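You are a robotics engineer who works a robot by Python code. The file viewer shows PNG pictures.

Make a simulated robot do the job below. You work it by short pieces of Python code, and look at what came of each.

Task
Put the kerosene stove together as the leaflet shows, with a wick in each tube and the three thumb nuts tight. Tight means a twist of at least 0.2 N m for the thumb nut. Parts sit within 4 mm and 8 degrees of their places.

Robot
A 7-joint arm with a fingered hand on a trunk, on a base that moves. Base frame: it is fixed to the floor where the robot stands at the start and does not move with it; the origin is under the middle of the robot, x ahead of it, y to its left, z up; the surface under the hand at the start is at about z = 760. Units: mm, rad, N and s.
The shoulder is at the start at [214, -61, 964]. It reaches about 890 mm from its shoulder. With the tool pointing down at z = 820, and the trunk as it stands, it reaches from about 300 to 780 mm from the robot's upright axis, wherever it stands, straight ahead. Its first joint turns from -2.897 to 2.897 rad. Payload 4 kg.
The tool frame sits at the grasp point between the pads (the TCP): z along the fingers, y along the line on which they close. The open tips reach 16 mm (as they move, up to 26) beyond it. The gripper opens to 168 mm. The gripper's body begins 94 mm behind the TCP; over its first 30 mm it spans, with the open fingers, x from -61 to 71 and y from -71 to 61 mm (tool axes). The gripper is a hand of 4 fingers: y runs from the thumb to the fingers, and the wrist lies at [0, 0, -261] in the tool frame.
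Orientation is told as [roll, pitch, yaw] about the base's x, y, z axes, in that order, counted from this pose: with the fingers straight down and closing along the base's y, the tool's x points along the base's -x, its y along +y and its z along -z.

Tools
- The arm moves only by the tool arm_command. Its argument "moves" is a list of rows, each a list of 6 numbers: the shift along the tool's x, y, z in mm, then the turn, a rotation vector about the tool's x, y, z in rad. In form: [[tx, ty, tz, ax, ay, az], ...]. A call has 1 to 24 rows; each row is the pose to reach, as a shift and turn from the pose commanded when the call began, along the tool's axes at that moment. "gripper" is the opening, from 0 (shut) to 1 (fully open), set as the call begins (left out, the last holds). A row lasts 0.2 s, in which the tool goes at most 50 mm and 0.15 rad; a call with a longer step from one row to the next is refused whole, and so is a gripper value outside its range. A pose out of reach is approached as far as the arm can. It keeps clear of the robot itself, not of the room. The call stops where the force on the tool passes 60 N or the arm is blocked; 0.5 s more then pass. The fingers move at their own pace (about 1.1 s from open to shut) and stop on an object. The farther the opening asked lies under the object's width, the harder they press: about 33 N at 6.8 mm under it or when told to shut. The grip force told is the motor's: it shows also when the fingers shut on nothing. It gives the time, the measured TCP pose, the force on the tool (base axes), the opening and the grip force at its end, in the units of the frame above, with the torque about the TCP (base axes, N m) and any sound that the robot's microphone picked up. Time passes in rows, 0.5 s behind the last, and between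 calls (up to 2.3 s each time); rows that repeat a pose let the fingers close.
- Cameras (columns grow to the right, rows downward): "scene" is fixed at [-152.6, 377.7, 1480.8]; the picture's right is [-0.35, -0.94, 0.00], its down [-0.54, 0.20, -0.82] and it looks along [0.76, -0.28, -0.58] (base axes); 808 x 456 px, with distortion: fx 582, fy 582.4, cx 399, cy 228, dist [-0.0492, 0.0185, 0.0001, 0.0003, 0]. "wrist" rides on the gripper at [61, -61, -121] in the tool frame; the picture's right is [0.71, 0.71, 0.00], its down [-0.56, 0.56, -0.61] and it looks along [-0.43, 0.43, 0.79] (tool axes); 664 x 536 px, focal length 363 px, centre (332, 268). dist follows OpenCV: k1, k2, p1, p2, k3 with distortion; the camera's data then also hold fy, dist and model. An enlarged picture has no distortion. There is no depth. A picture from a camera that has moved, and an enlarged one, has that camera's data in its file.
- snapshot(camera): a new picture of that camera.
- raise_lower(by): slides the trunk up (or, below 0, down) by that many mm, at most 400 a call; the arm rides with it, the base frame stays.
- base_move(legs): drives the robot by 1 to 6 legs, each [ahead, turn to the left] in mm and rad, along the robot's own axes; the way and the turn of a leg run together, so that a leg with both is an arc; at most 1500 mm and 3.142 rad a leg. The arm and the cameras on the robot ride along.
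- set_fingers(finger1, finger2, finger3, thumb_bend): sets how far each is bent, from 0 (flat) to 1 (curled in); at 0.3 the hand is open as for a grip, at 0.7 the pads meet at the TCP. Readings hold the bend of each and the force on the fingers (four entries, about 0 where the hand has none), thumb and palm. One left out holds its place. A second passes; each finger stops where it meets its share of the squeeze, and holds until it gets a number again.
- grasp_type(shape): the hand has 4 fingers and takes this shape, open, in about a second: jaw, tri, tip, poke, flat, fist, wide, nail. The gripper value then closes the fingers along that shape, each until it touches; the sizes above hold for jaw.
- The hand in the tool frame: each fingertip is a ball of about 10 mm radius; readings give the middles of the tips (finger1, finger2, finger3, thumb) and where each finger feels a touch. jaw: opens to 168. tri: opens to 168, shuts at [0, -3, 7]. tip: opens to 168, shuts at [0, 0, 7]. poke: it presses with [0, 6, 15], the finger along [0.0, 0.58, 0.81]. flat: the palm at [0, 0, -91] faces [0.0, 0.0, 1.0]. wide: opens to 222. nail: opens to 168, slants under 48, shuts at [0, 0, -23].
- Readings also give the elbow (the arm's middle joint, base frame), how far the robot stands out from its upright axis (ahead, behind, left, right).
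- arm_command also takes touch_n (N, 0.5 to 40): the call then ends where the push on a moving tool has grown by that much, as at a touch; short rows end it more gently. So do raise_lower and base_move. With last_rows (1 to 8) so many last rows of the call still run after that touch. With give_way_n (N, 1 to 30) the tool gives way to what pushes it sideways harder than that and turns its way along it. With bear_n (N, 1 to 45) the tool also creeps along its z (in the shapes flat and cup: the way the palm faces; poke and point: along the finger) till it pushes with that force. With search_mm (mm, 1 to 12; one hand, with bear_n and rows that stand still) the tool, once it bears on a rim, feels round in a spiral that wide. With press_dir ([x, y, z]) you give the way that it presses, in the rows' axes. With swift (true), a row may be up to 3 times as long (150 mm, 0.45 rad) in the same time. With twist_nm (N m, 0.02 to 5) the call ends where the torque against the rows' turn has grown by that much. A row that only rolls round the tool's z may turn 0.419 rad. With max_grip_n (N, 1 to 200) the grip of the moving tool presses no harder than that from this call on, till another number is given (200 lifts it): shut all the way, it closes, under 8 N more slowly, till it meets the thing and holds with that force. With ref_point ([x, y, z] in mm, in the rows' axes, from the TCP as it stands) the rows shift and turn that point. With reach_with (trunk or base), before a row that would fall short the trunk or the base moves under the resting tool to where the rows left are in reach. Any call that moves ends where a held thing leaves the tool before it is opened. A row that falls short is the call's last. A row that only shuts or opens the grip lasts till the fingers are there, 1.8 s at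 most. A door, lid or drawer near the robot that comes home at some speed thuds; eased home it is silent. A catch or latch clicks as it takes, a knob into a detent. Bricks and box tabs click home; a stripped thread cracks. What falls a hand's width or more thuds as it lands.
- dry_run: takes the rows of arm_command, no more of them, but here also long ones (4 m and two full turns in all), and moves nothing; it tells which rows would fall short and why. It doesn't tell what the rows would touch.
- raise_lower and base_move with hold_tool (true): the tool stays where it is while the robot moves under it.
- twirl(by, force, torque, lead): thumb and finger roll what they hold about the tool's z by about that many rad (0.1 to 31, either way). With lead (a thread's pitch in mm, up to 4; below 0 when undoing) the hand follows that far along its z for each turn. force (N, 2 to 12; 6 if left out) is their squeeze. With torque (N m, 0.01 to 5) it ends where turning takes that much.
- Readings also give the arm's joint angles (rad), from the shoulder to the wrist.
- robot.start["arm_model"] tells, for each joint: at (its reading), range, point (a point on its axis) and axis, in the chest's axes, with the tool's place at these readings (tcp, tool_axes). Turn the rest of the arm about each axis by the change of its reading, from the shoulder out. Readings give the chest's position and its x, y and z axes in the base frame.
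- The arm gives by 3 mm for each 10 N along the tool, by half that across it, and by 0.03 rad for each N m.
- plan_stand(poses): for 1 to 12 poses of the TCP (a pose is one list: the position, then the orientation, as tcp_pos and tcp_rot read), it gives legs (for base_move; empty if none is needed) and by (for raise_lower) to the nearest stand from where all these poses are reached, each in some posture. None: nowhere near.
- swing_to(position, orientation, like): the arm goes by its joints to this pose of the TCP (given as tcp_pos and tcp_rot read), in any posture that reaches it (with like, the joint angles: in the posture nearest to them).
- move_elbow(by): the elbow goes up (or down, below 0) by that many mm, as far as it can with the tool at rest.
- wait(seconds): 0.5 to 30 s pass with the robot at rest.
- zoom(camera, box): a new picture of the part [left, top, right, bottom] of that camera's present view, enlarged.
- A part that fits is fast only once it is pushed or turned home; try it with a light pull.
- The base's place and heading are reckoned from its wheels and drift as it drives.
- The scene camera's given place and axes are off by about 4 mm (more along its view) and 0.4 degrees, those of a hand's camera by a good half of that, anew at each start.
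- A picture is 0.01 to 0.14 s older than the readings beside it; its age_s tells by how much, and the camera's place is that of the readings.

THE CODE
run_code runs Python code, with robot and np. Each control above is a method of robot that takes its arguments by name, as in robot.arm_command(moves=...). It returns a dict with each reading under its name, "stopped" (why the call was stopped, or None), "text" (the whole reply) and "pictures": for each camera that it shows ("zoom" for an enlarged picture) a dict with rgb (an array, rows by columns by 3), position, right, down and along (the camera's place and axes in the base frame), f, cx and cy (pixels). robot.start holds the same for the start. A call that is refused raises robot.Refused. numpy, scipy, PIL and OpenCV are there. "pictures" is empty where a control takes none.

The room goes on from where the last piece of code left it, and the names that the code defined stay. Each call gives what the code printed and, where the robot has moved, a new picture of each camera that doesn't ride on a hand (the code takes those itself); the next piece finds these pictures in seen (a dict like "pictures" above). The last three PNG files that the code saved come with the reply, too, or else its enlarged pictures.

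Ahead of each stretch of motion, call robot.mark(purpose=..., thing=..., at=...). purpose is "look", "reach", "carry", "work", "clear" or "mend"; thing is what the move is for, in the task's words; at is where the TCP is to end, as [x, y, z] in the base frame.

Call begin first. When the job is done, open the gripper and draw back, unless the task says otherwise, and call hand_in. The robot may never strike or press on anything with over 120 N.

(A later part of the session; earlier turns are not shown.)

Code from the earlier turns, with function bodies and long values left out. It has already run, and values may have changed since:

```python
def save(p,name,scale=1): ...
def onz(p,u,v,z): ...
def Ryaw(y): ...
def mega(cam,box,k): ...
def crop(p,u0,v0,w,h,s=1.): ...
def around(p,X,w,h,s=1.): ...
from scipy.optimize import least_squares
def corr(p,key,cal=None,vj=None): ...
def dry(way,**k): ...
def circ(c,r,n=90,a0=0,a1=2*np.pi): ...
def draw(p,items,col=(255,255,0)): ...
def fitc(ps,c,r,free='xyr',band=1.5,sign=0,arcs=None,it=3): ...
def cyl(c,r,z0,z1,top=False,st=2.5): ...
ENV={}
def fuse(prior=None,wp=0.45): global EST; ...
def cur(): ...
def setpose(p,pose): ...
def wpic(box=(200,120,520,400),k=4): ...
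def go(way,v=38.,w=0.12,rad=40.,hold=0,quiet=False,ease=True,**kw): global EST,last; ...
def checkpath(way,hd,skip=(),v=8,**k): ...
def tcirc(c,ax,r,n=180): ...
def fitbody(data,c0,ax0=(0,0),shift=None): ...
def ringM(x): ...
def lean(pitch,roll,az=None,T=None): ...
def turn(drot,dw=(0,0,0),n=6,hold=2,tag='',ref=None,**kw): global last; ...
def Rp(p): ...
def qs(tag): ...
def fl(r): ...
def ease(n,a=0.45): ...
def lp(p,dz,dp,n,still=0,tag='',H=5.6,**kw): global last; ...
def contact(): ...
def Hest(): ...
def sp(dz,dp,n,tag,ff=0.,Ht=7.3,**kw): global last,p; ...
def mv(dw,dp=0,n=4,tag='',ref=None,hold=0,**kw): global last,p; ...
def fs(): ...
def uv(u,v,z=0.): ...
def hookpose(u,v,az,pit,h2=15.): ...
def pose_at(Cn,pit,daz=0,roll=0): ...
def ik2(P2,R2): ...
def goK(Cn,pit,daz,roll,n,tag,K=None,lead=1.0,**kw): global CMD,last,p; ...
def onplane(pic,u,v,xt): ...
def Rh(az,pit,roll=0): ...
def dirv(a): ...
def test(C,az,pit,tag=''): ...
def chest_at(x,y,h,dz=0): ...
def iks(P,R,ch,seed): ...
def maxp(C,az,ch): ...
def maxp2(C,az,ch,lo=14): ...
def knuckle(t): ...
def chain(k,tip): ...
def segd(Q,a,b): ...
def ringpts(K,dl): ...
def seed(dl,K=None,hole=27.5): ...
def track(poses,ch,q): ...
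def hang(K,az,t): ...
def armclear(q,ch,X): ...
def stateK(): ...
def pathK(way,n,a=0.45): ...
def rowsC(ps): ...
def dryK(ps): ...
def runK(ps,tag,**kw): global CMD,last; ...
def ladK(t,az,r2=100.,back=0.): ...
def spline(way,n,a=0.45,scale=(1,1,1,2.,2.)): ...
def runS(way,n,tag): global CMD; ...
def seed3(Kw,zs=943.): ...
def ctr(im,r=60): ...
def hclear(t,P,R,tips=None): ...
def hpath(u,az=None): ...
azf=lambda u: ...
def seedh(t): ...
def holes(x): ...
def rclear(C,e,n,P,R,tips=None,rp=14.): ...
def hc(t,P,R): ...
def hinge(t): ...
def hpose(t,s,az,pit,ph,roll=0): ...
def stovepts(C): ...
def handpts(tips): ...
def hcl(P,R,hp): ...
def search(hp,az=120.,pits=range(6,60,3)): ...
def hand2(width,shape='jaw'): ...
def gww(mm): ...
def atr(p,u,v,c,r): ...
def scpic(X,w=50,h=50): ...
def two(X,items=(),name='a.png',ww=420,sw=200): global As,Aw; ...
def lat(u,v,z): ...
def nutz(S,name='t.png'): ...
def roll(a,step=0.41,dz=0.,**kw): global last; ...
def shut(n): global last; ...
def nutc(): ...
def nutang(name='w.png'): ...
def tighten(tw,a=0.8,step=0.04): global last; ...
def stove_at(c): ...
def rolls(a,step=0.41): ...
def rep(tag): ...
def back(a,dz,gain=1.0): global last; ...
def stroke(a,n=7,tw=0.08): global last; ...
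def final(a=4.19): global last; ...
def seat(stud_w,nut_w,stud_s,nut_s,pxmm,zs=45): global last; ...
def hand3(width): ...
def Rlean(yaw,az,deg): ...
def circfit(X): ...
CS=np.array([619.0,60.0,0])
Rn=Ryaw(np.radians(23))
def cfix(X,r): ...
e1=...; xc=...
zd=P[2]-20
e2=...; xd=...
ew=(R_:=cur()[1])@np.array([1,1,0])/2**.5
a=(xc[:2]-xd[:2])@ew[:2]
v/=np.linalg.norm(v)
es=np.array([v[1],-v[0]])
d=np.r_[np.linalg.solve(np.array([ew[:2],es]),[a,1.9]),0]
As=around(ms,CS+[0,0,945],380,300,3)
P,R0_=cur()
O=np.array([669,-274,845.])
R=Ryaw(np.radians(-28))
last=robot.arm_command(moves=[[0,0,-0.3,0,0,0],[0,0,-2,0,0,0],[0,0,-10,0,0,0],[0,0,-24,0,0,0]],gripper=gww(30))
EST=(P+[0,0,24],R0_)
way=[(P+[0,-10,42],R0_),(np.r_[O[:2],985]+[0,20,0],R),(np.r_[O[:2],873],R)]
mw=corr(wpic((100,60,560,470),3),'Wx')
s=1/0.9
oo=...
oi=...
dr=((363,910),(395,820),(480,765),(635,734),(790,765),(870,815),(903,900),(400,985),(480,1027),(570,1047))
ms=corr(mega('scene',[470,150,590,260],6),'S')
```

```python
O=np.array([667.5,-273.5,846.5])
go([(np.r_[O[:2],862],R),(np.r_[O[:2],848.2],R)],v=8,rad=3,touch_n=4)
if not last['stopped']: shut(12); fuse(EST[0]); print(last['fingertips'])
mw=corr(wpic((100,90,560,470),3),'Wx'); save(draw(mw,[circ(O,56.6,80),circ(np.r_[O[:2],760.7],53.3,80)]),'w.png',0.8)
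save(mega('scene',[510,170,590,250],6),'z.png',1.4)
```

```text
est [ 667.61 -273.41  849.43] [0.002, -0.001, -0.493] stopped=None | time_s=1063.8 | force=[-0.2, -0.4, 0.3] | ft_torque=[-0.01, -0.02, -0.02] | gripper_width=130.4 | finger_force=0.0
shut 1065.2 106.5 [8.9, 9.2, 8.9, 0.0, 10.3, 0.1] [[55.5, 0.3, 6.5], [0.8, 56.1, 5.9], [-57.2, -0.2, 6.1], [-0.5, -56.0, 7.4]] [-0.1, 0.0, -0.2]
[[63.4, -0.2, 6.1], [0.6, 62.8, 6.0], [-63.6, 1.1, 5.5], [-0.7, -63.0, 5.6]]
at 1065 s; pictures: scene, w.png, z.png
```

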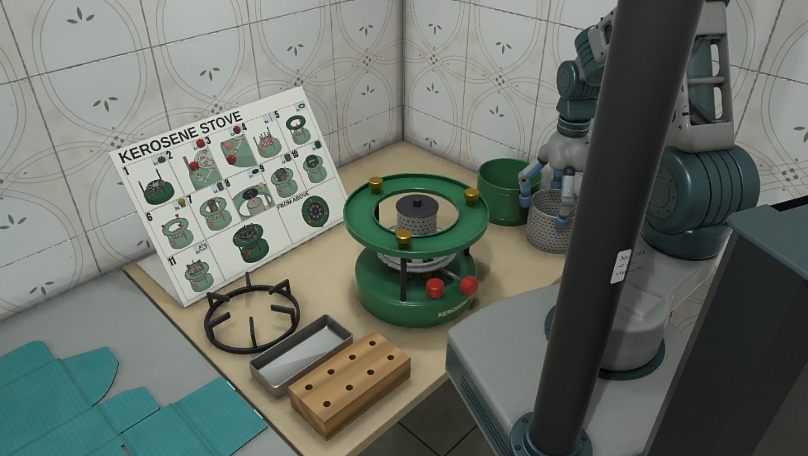

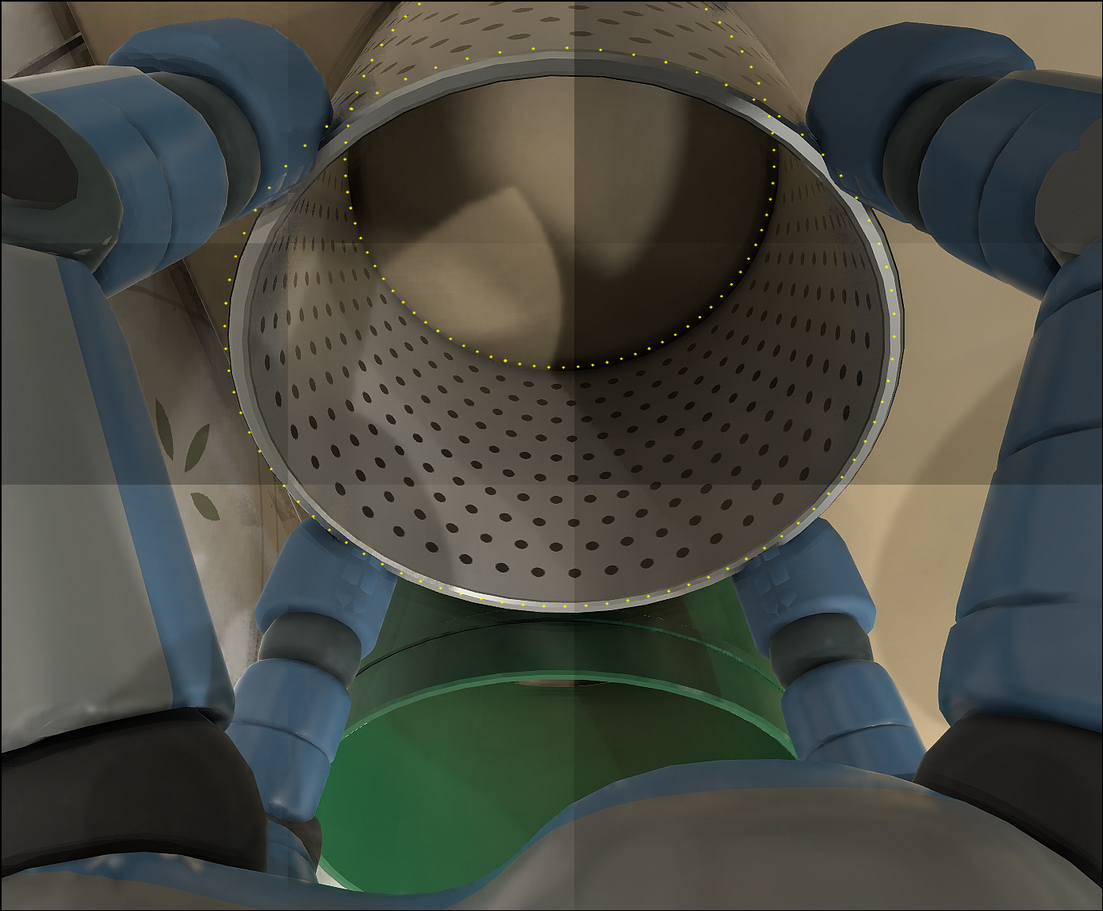

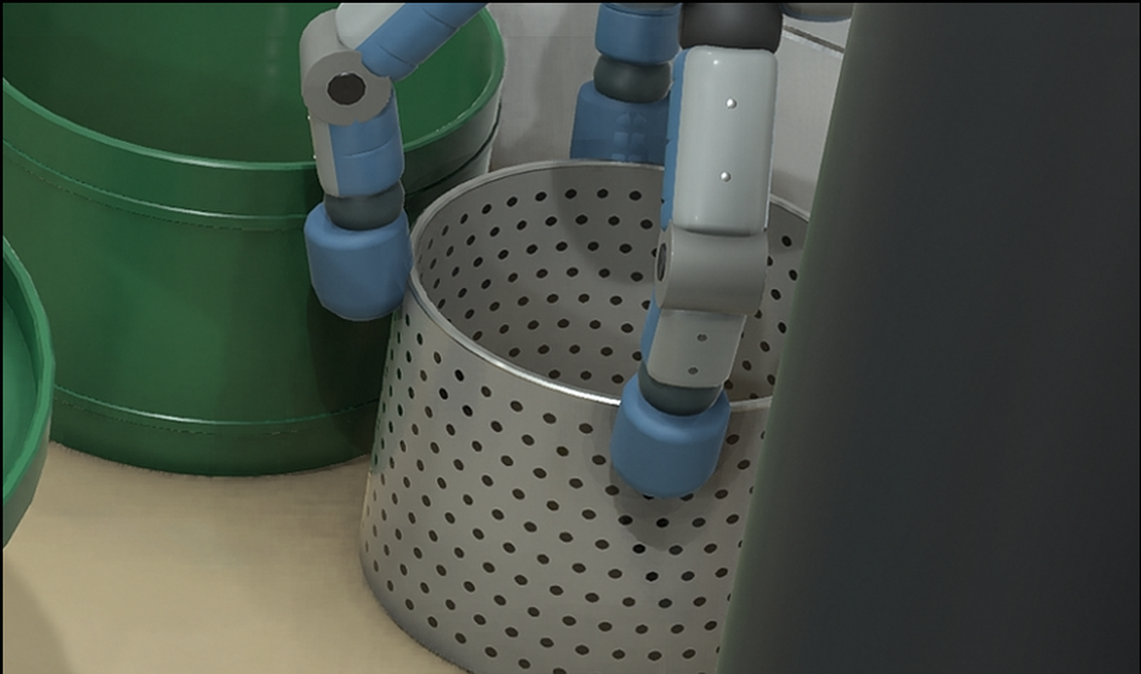

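```python
import inspect
P,R=cur()
print(ENV.keys())
R9=Ryaw(np.radians(11.5))
cg=np.array([-0.85,0.05,0])
tgt=np.array([619.0,60.0,0])-R9@cg
way=[(P+[0,0,110],R),(np.array([P[0]-8,P[1]+60,1062.]),Ryaw(np.radians(-20))),(np.array([tgt[0],tgt[1],1062.]),R9),(np.array([tgt[0],tgt[1],1052.]),R9)]
dry(way)
p=robot.snapshot(camera='scene')['pictures']['scene']
from PIL import Image
Image.fromarray(p['rgb']).save('s.png')
q=mega('scene',[135,105,345,300],6); Image.fromarray(q['rgb']).save('leaf.png')
```

```text
dict_keys(['tank', 'plate', 'boss', 'rib', 'tubes', 'post0', 'post1', 'post2', 'shaft', 'drum', 'outer', 'inner', 'ring', 'knob', 'cap', 'block', 'support', 'leaflet', 'W2', 'W3', 'W6', 'W7', 'W5', 'W1', 'W0', 'W4', 'wallR', 'wallB', 'nut0', 'nut1', 'nut2', 'disc'])
every row is in reach
at 1065 s; pictures: scene, s.png, leaf.png
```

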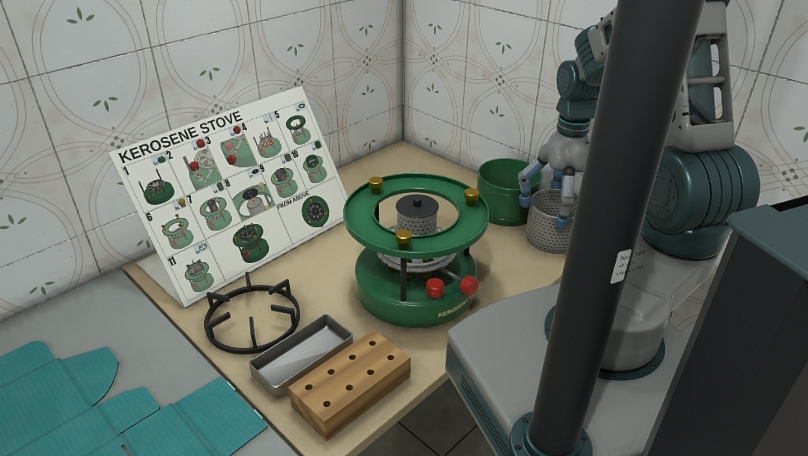

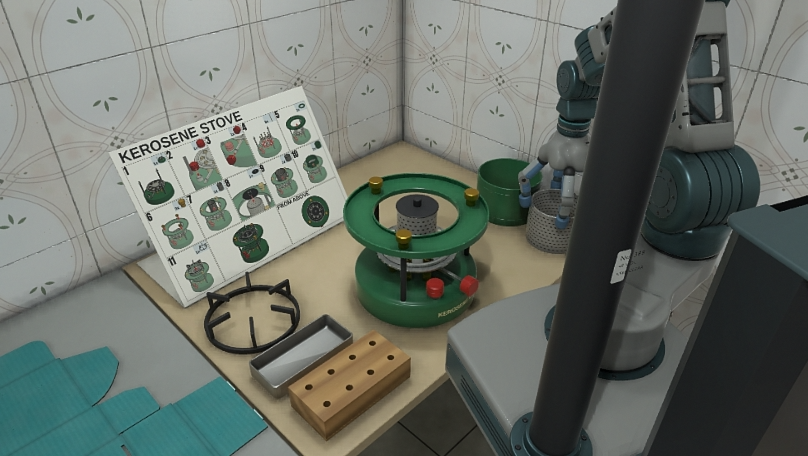

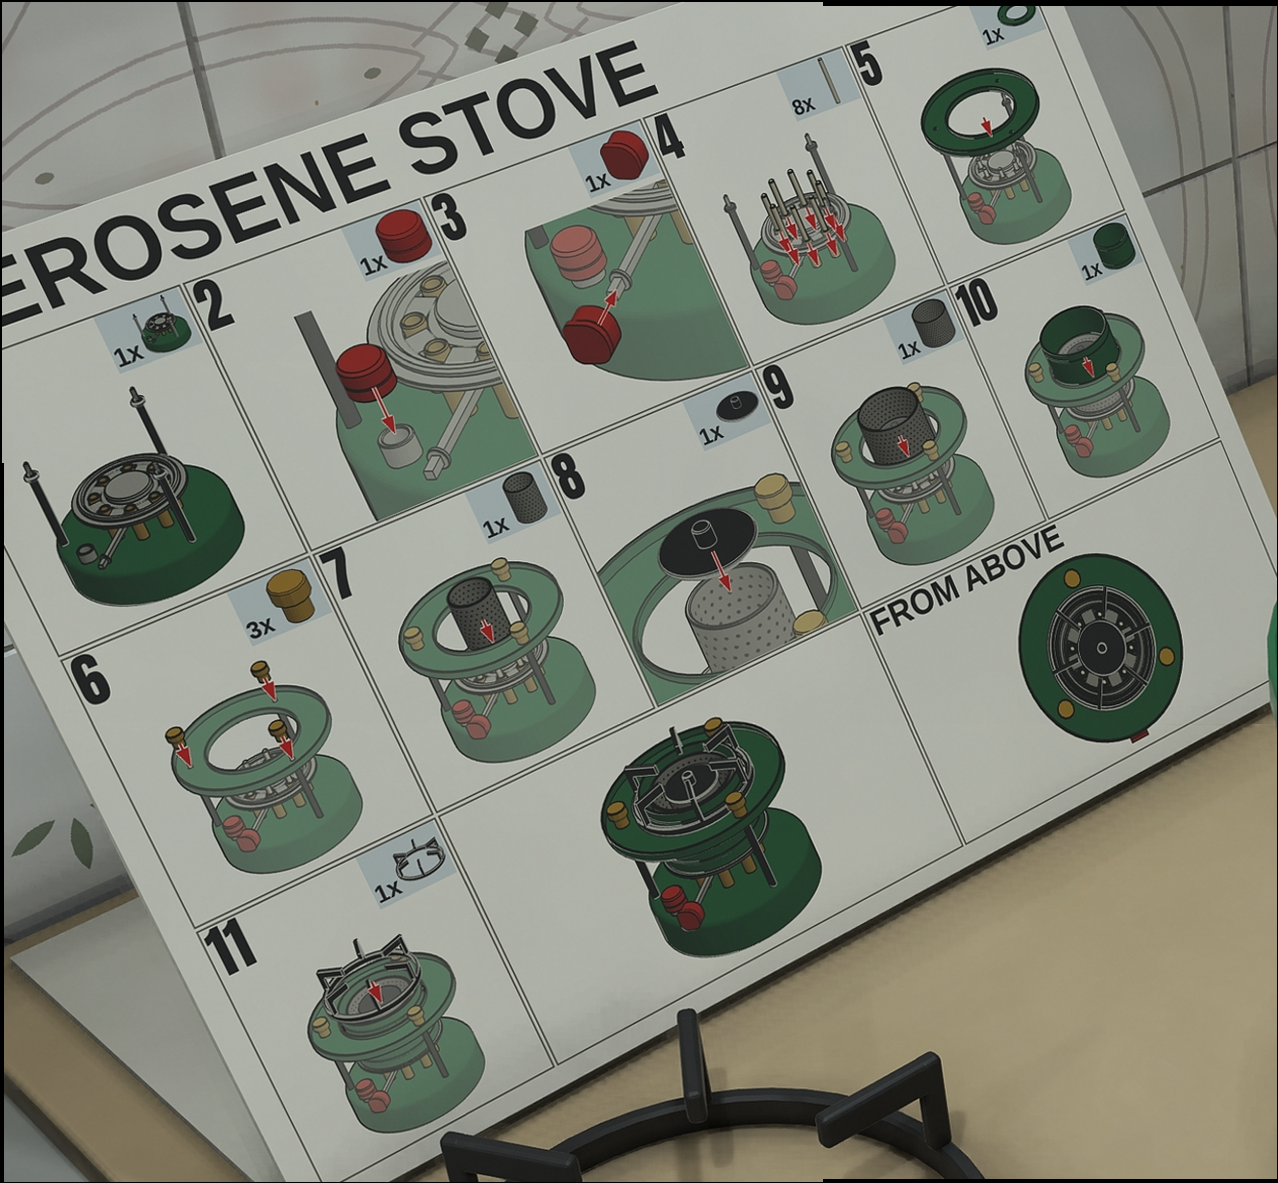

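```python
P,R=cur()
held=[('held',[56.3*np.cos(a)-.85,56.3*np.sin(a),z],0.5) for a in np.arange(24)*np.pi/12 for z in (0,45,88.5)]
way=[(P+[0,0,115],R),(np.array([P[0]-6,P[1]+55,1062.]),Ryaw(np.radians(-20))),(np.array([tgt[0],tgt[1],1062.]),R9),(np.array([tgt[0],tgt[1],1056.]),R9)]
checkpath(way,hand3(106.5)+held,skip=('outer','table'))
robot.mark(purpose='carry',thing='outer perforated cylinder',at=[tgt[0],tgt[1],948.])
go(way,v=32,w=0.1,rad=50)
print(last['finger forces'],last['touch'])
pw=corr(setpose(mega('wrist',[0,0,664,536],2),cur()),'Wx')
Image.fromarray(pw['rgb']).save('w.png')
ps=scpic([619,60,960],130,170); Image.fromarray(ps['rgb']).save('s.png')
```

```text
clearance {}
est [ 618.51   60.85 1053.07] [-0.005, 0.009, 0.198] stopped=None | time_s=1069.3 | force=[0.3, 0.3, -0.9] | ft_torque=[-0.01, -0.03, 0.01] | gripper_width=106.3 | finger_force=11.1
[10.3, 11.0, 11.1, 0.0, 11.1, 0.0] [[56.3, -0.1, 6.1], [0.0, 56.0, 5.6], [-57.0, 0.1, 7.1], [-0.3, -55.7, 6.7]]
at 1069 s; pictures: scene, w.png, s.png
```

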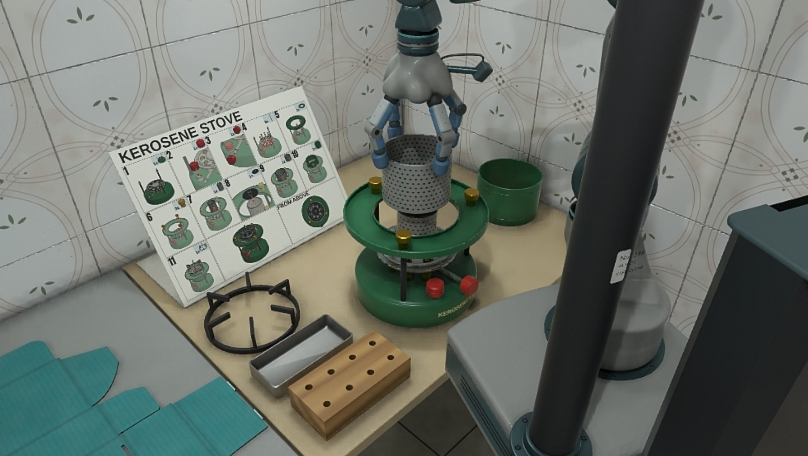

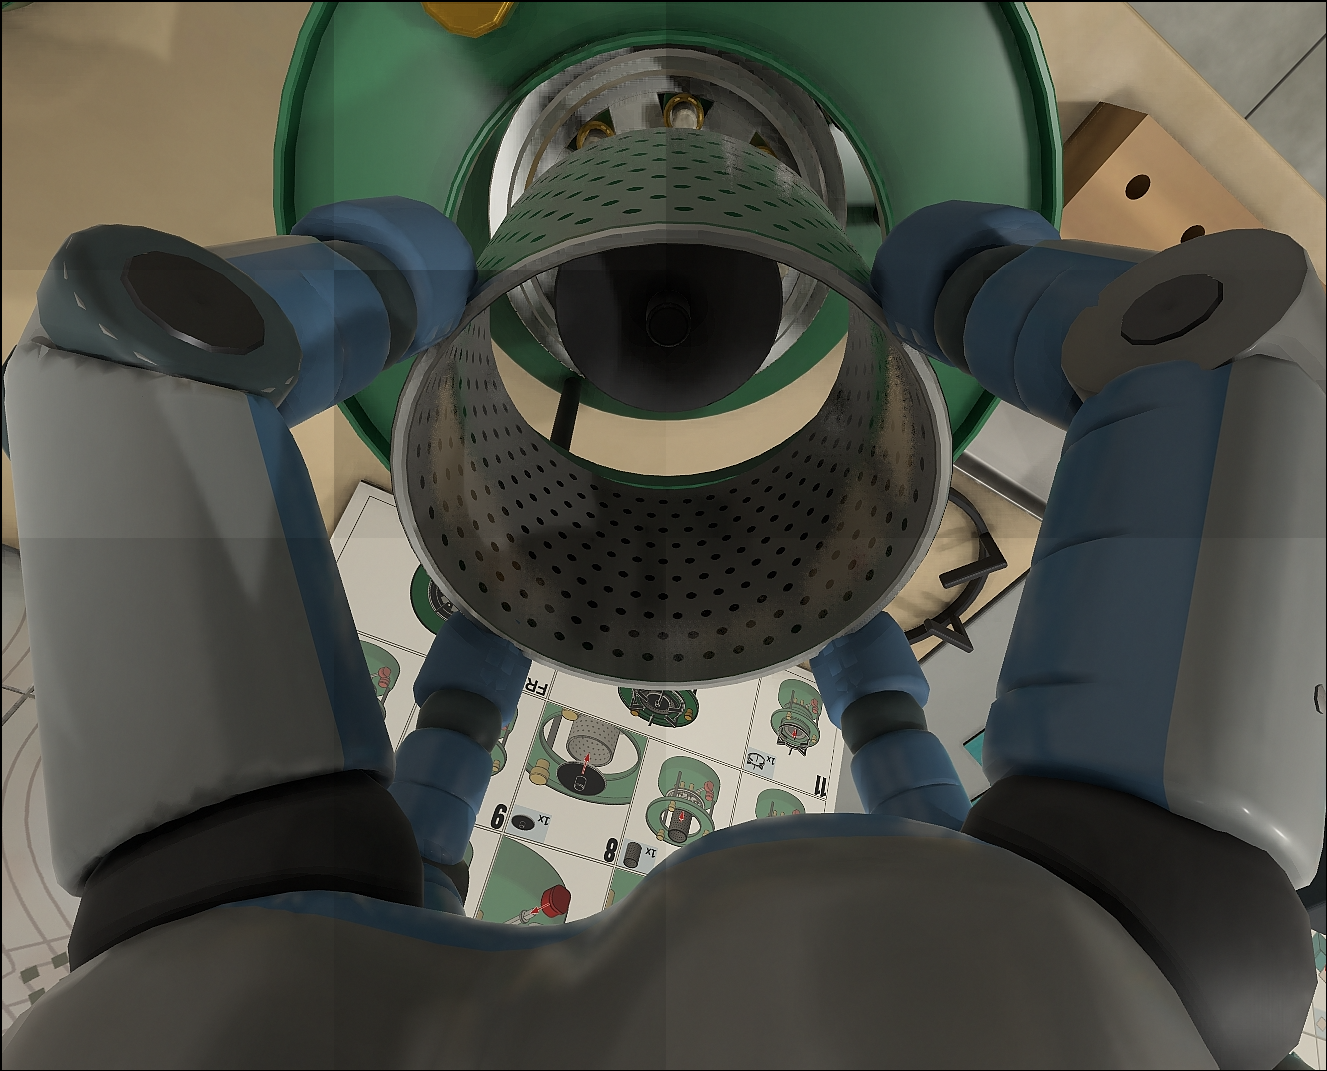

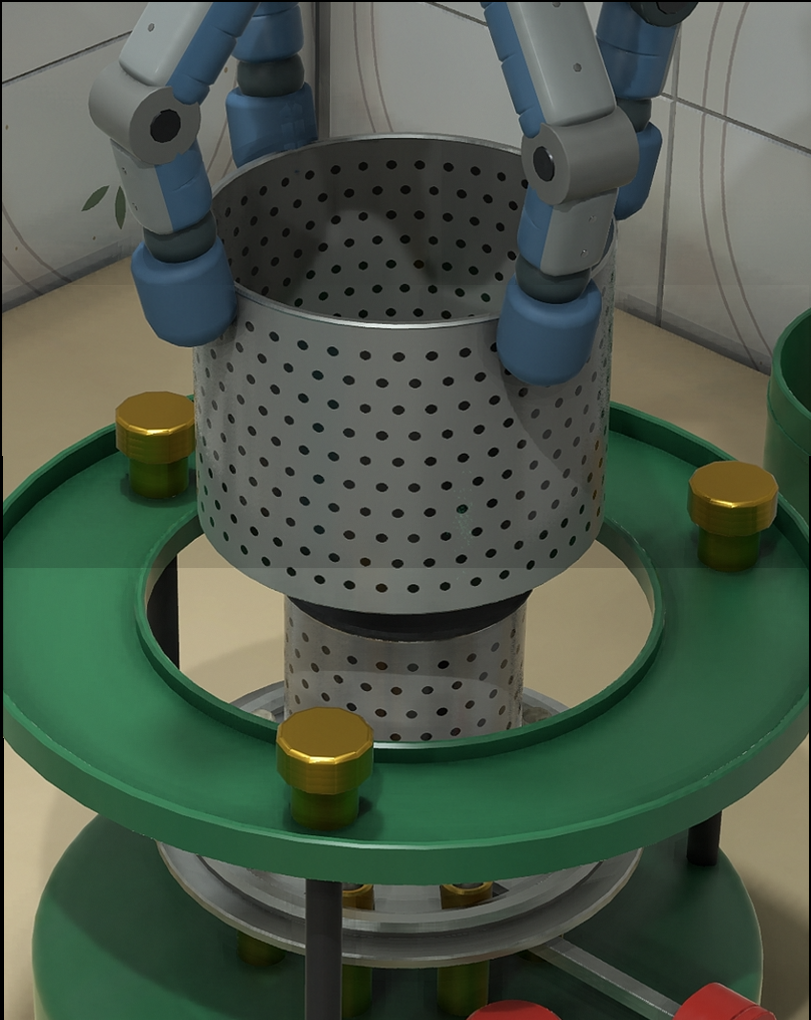

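```python
print(last['tcp_pos'],last['tcp_rot'])
pw=corr(wpic((180,0,490,360),4),'Wx')
P,R=cur()
top=P+R@np.array([-.4,.1,2.5])
print('top',fitc(pw,top,56.3,'xyz',band=1.2))
print('top in',fitc(pw,top,53.3,'xyz',band=1.2))
print('disc',fitc(pw,[619,60,944.3],36.5,'xy',band=3))
Image.fromarray(pw['rgb']).save('w.png')
```

```text
[618.6, 60.5, 1052.6] [-0.006, 0.008, 0.199]
top (array([ 618.91,   61.5 , 1049.75,   56.3 ]), 0.19, 71)
top in (array([ 617.61,   61.33, 1051.2 ,   53.3 ]), 0.17, 72)
disc (array([616.22,  59.12, 944.3 ,  36.5 ]), 0.22, 71)
at 1069 s; pictures: w.png
```

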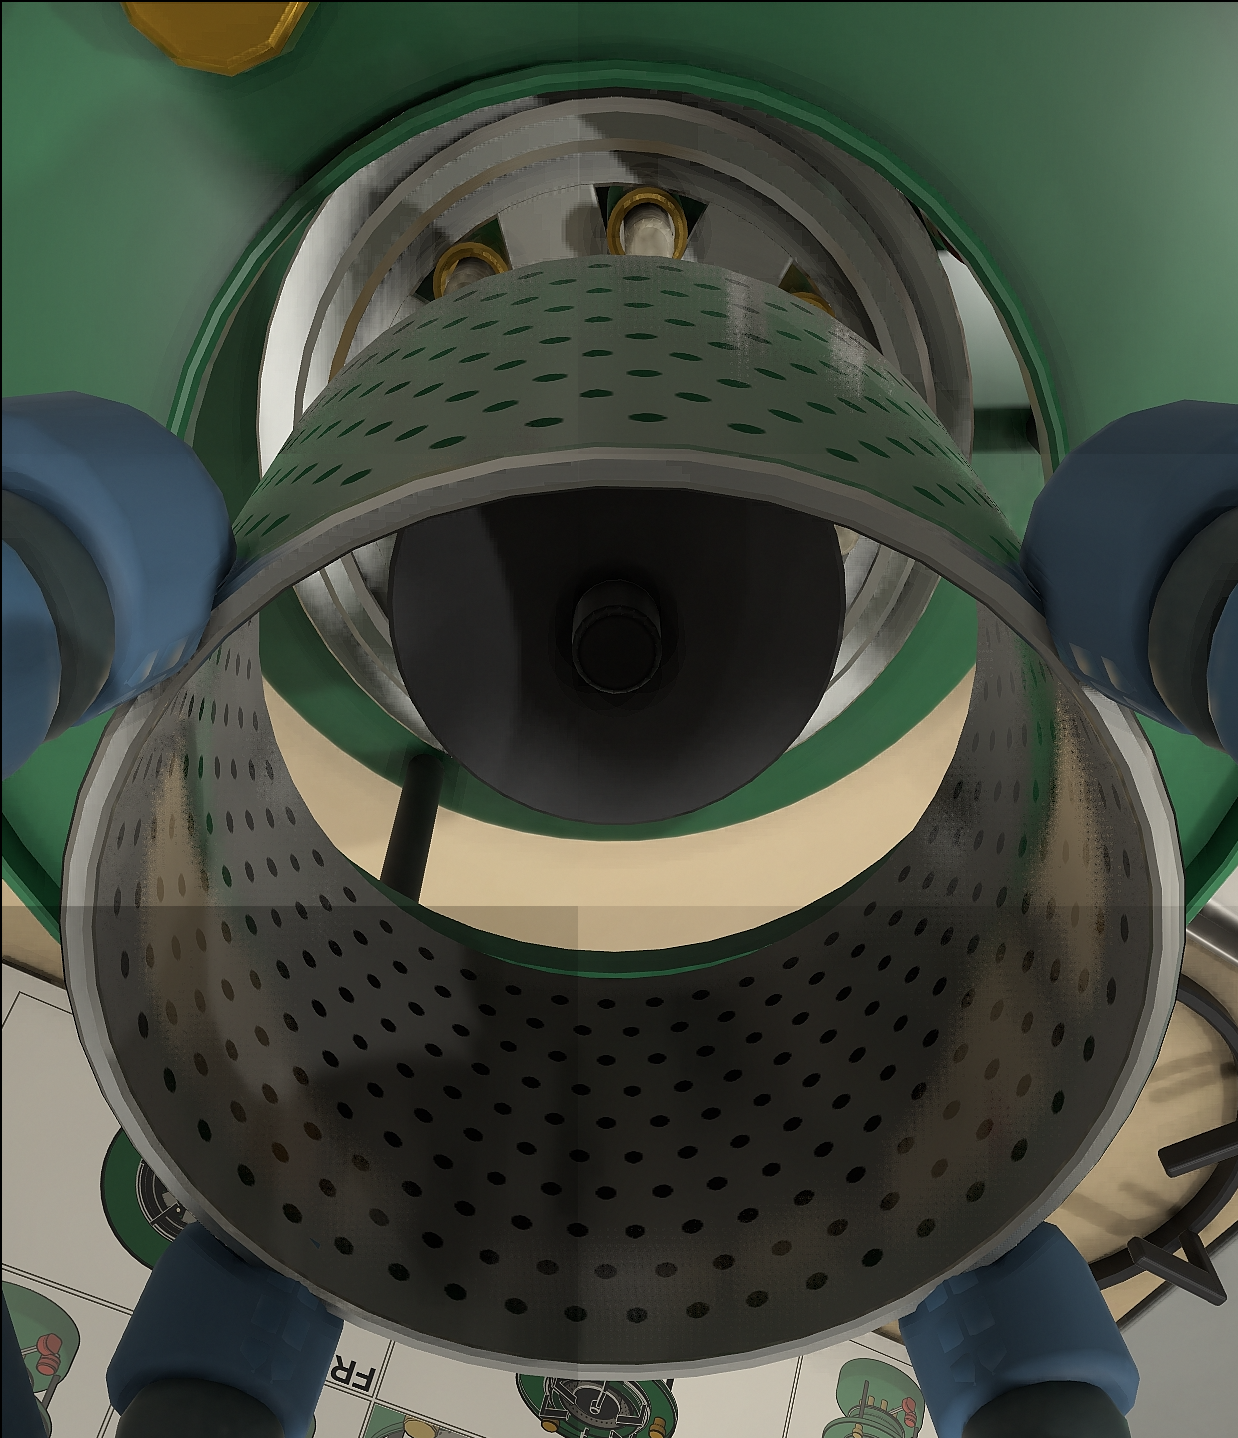

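```python
bot_out=[(617,255),(560,257),(680,260),(520,265),(740,272),(470,284),(790,292),(420,308),(840,322),(370,347),(890,368),(330,389)]
bot_in=[(260,640),(262,690),(275,750),(300,805),(340,857),(975,640),(974,690),(962,750),(935,812),(905,852),(620,978),(540,969),(700,971),(460,945),(780,945)]
top_out=[(62,915),(68,1000),(90,1075),(130,1160),(1185,915),(1180,1000),(1158,1080),(1120,1160),(620,1378),(480,1364),(760,1364),(620,447),(500,457),(740,458),(400,487),(840,487)]
top_in=[(620,487),(500,497),(740,498),(400,525),(840,526),(95,915),(1150,915)]
c,ax=fitbody([(pw,0,56.3,top_out),(pw,0,53.3,top_in),(pw,86,56.3,bot_out),(pw,86,53.3,bot_in)],top)
print('bottom',c-86*ax,'in tool',R.T@(c-P),R.T@(c-86*ax-P))
im=draw(pw,[tcirc(c,ax,56.3),tcirc(c-86*ax,ax,56.3),tcirc(c-86*ax,ax,53.3)])
q=dict(pw); q['rgb']=im
for r,z in [(64,863.5),(57,863.5),(74,861)]:
    print(r,fitc(pw,[617,59,z],r,'xy',band=2,arcs=[(np.radians(170),np.radians(305))]))
cs=[617,59.2]
im=draw(q,[circ([*cs,863.5],64),circ([*cs,863.5],57),circ([*cs,862.3],44.8),circ([*cs,944.3],36.5)],(255,0,0))
save(im,'w.png')
```

```text
top [ 617.32   60.96 1052.82] axis [0.008, 0.008, 1.0] shift [0. 0. 0.] rms 0.45
bottom [616.65  60.27 966.83] in tool [1.14 0.34 0.26] [ 1.19  0.2  86.26]
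64 (array([615.6 ,  58.13, 863.5 ,  64.  ]), 0.18, 72)
57 (array([616.18,  59.09, 863.5 ,  57.  ]), 0.11, 72)
74 (array([617.12,  61.03, 861.  ,  74.  ]), 0.33, 72)
at 1069 s; pictures: w.png
```

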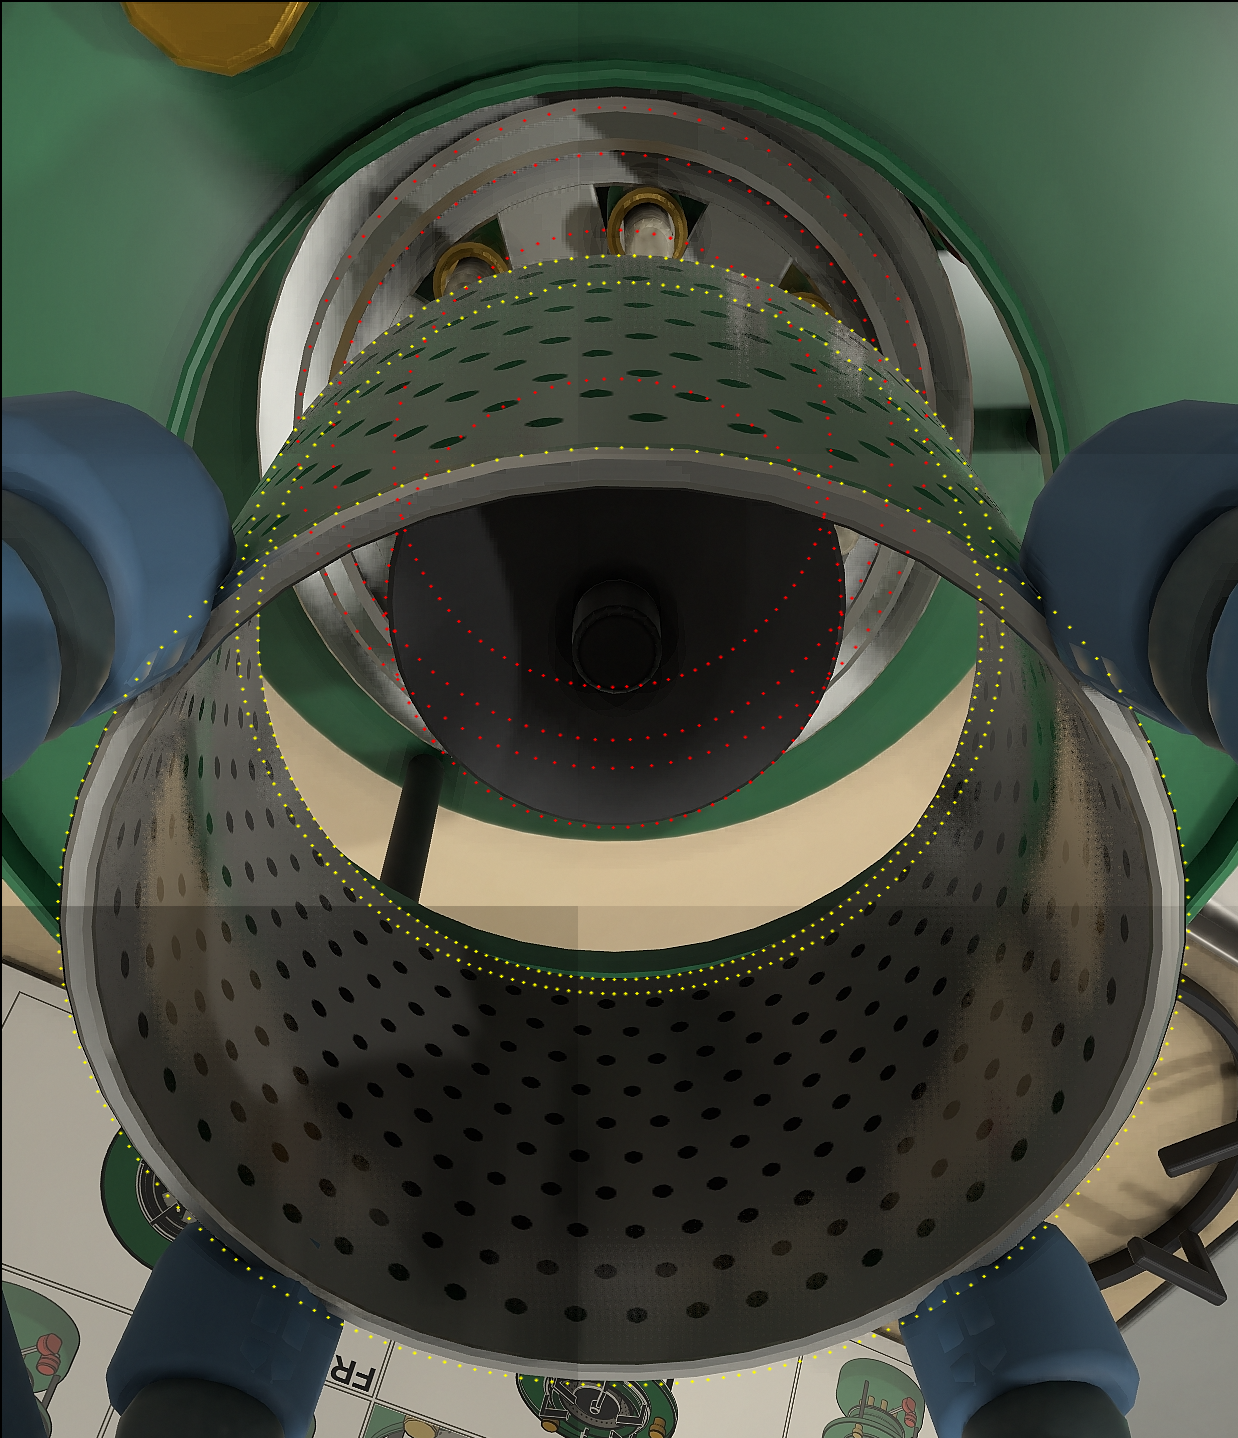

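```python
T9=np.array([617.0,58.9])
go([([T9[0],T9[1],1030.],R9),([T9[0],T9[1],958.],R9)],v=12,ease=False,touch_n=3)
print(last['tcp_pos'],last['tcp_rot'],last['finger forces'],last['touch'])
pw=corr(wpic((180,0,490,360),4),'Wx')
save(pw,'w.png')
ps=scpic([619,60,900],130,130); save(ps,'s.png')
```

```text
est [617.27  58.89 958.78] [-0.001, -0.004, 0.206] stopped=None | time_s=1073.7 | force=[-0.5, 0.3, -1.5] | ft_torque=[0.03, -0.01, 0.0] | gripper_width=106.3 | finger_force=12.2
[616.9, 58.2, 959.3] [0.0, -0.006, 0.207] [10.4, 11.1, 11.0, 0.0, 11.1, 0.0] [[56.3, -0.9, 6.6], [-0.2, 56.2, 6.0], [-57.0, -0.1, 6.8], [-0.1, -56.3, 7.1]]
at 1074 s; pictures: scene, w.png, s.png
```

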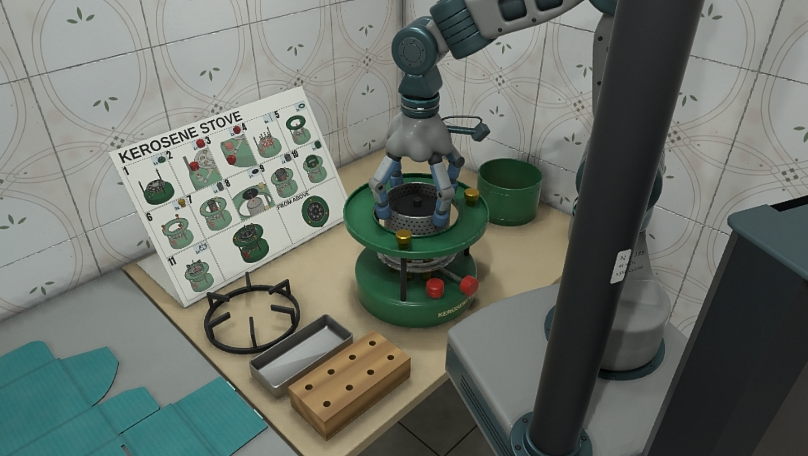

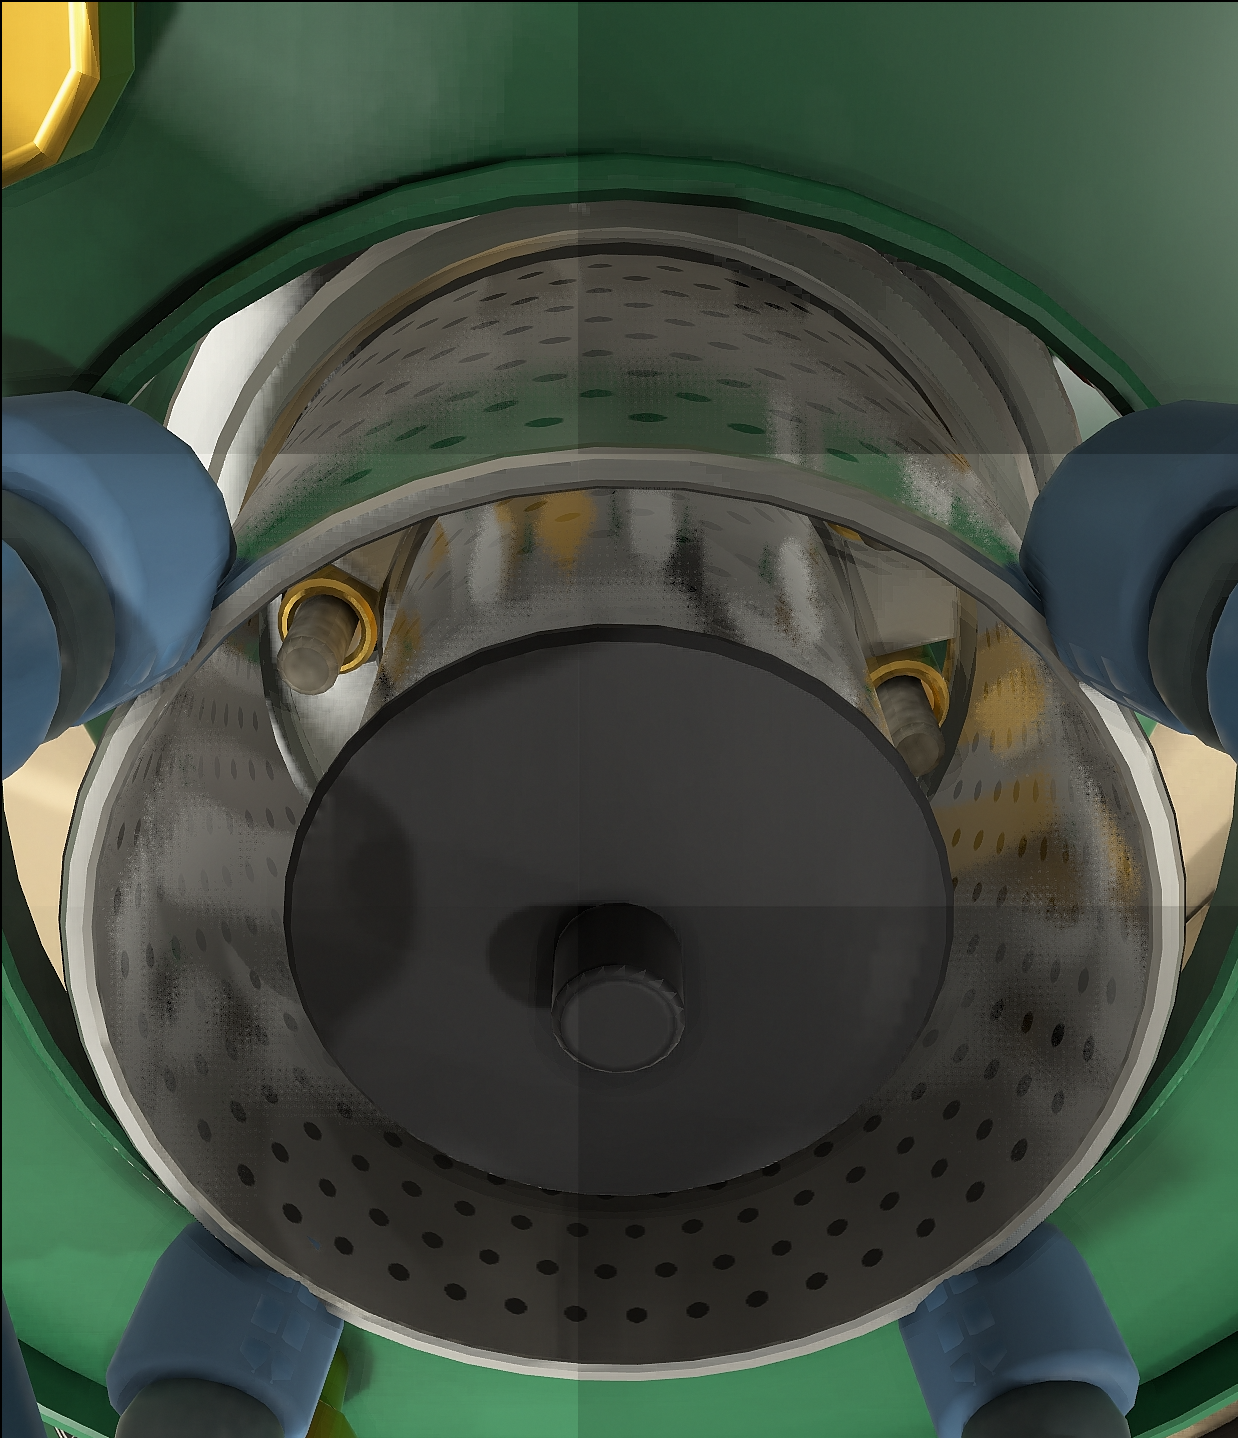

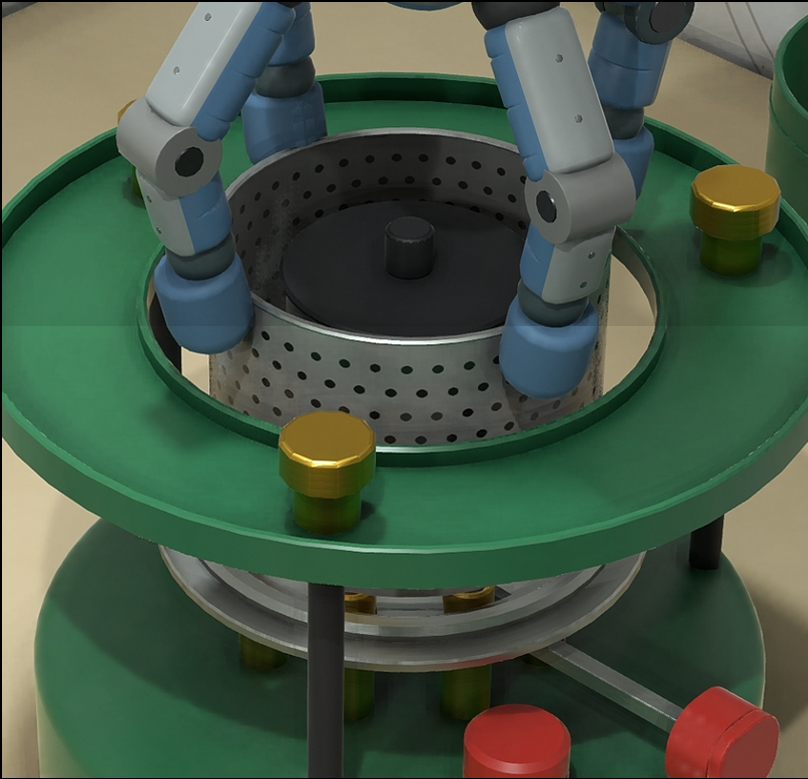

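```python
P,R=cur()
c,ax=fitbody([(pw,0,56.3,top_out),(pw,0,53.3,top_in),(pw,86,56.3,bot_out),(pw,86,53.3,bot_in)],P)
print('bottom',c-86*ax)
for r,z in [(64,863.5),(63.3,863.5),(57,863.5),(58.3,863.5)]:
    print(r,fitc(pw,[616.5,59,z],r,'xy',band=1.2,arcs=[(np.radians(175),np.radians(298))]))
print('disc',fitc(pw,[617,59,944.3],36.5,'xy',band=2), fitc(pw,[617,59,944.3],36.5,'xyz',band=2))
for uv in [(328,628),(897,709)]:
    X=onz(pw,*uv,862.3); print(X, np.linalg.norm(X[:2]-(c-86*ax)[:2]))
q=crop(pw,130,150,1000,450,1.5)
im=draw(q,[tcirc(c-86*ax,ax,56.3)])
q['rgb']=im
b=c-86*ax
im=draw(q,[circ([b[0],b[1],863.5],64),circ([b[0],b[1],863.5],57)],(255,0,0))
save(im,'w.png')
q=crop(ps,130,540,560,160,2.5); save(q,'s.png')
```

```text
top [616.08  58.99 958.52] axis [-0.004, 0.002, 1.0] shift [0. 0. 0.] rms 0.45
bottom [616.41  58.84 872.52]
64 (array([615.6 ,  59.78, 863.5 ,  64.  ]), 0.2, 72)
63.3 (array([617.07,  59.63, 863.5 ,  63.3 ]), 0.13, 72)
57 (array([616.82,  59.27, 863.5 ,  57.  ]), 0.07, 72)
58.3 (array([616.51,  58.98, 863.5 ,  58.3 ]), 0.1, 72)
disc (array([616.61,  59.01, 944.3 ,  36.5 ]), 0.12, 72) (array([616.21,  58.48, 945.03,  36.5 ]), 0.08, 72)
[651.27  30.85 862.3 ] 44.70698061214801
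[584.19  89.93 862.3 ] 44.77505798184311
at 1074 s; pictures: w.png, s.png
```

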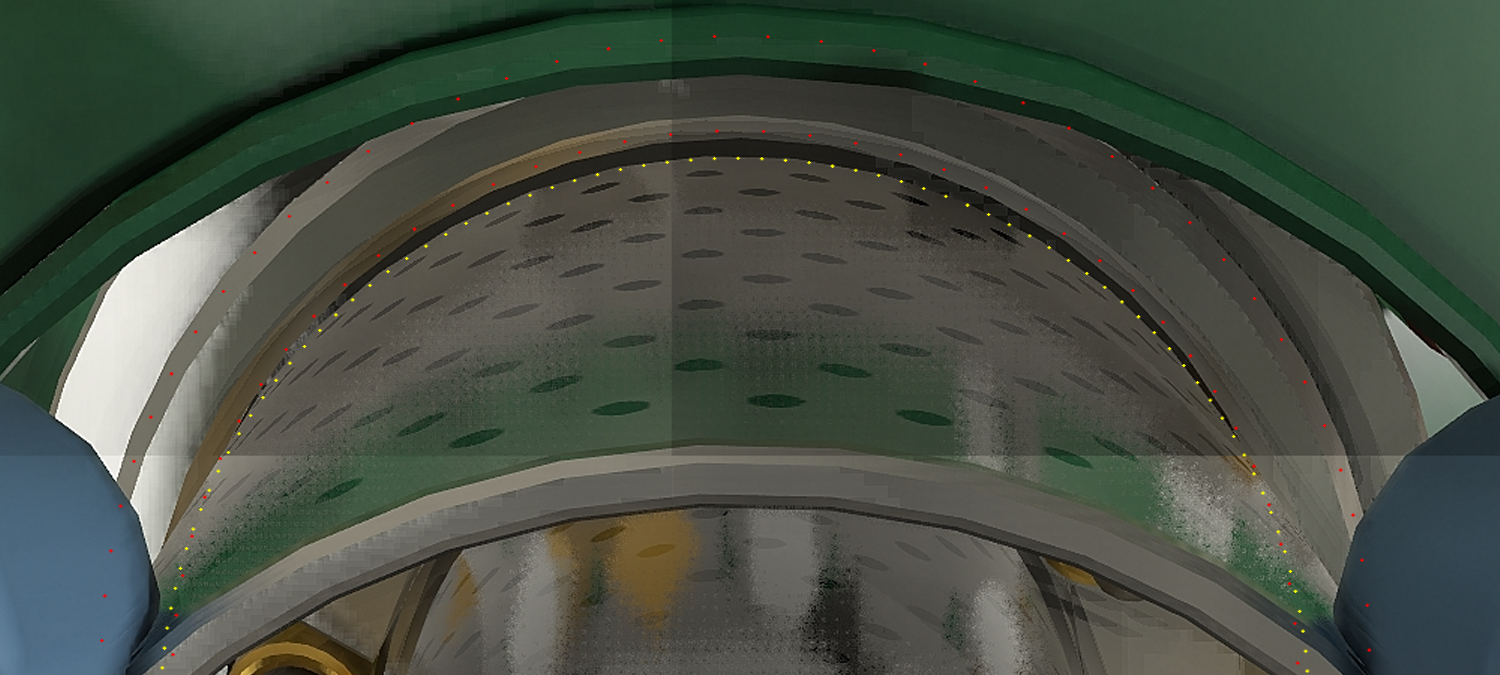

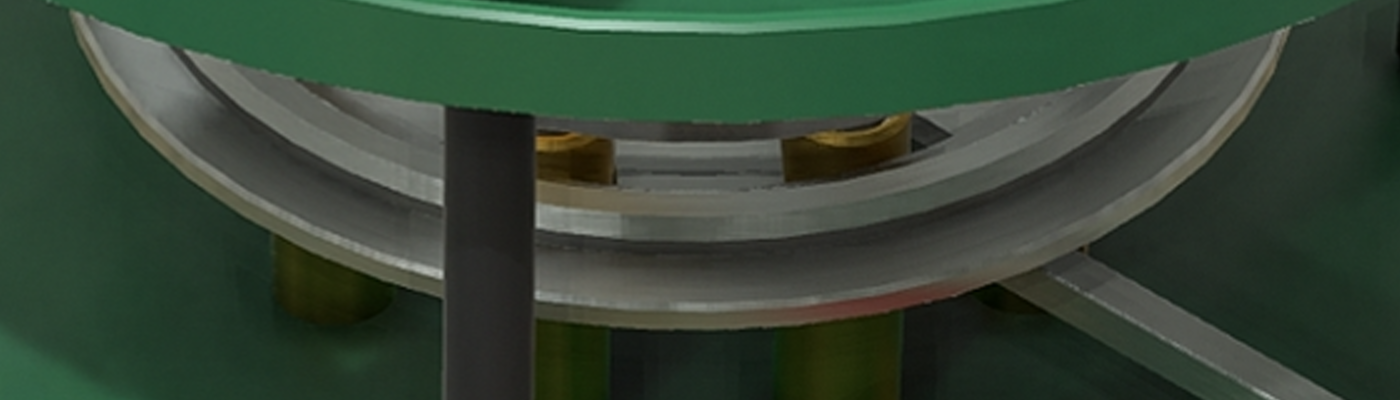

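```python
P,R=cur()
go([(P+[0.1,0.15,-16],R)],v=2.5,ease=False,touch_n=3)
print(last['tcp_pos'],last['tcp_rot'],last['finger forces'],last['touch'])
pw=corr(wpic((130,0,540,400),3),'Wx')
save(pw,'w.png')
ps=scpic([619,60,900],130,130); save(ps,'s.png')
```

```text
est [617.46  58.47 948.83] [0.001, -0.003, 0.206] stopped=stopped in row 6: the force on the tool changed by as much a | time_s=1075.5 | force=[0.6, -0.7, -0.2] | ft_torque=[0.04, 0.05, 0.01] | gripper_width=106.3 | finger_force=12.2
[617.7, 58.5, 949.1] [0.001, -0.004, 0.207] [10.8, 11.6, 11.1, 0.1, 11.5, 0.1] [[56.0, 0.0, 5.6], [0.2, 55.0, 5.9], [-57.7, -0.7, 7.0], [-0.1, -55.8, 7.6]]
at 1076 s; pictures: scene, w.png, s.png
```

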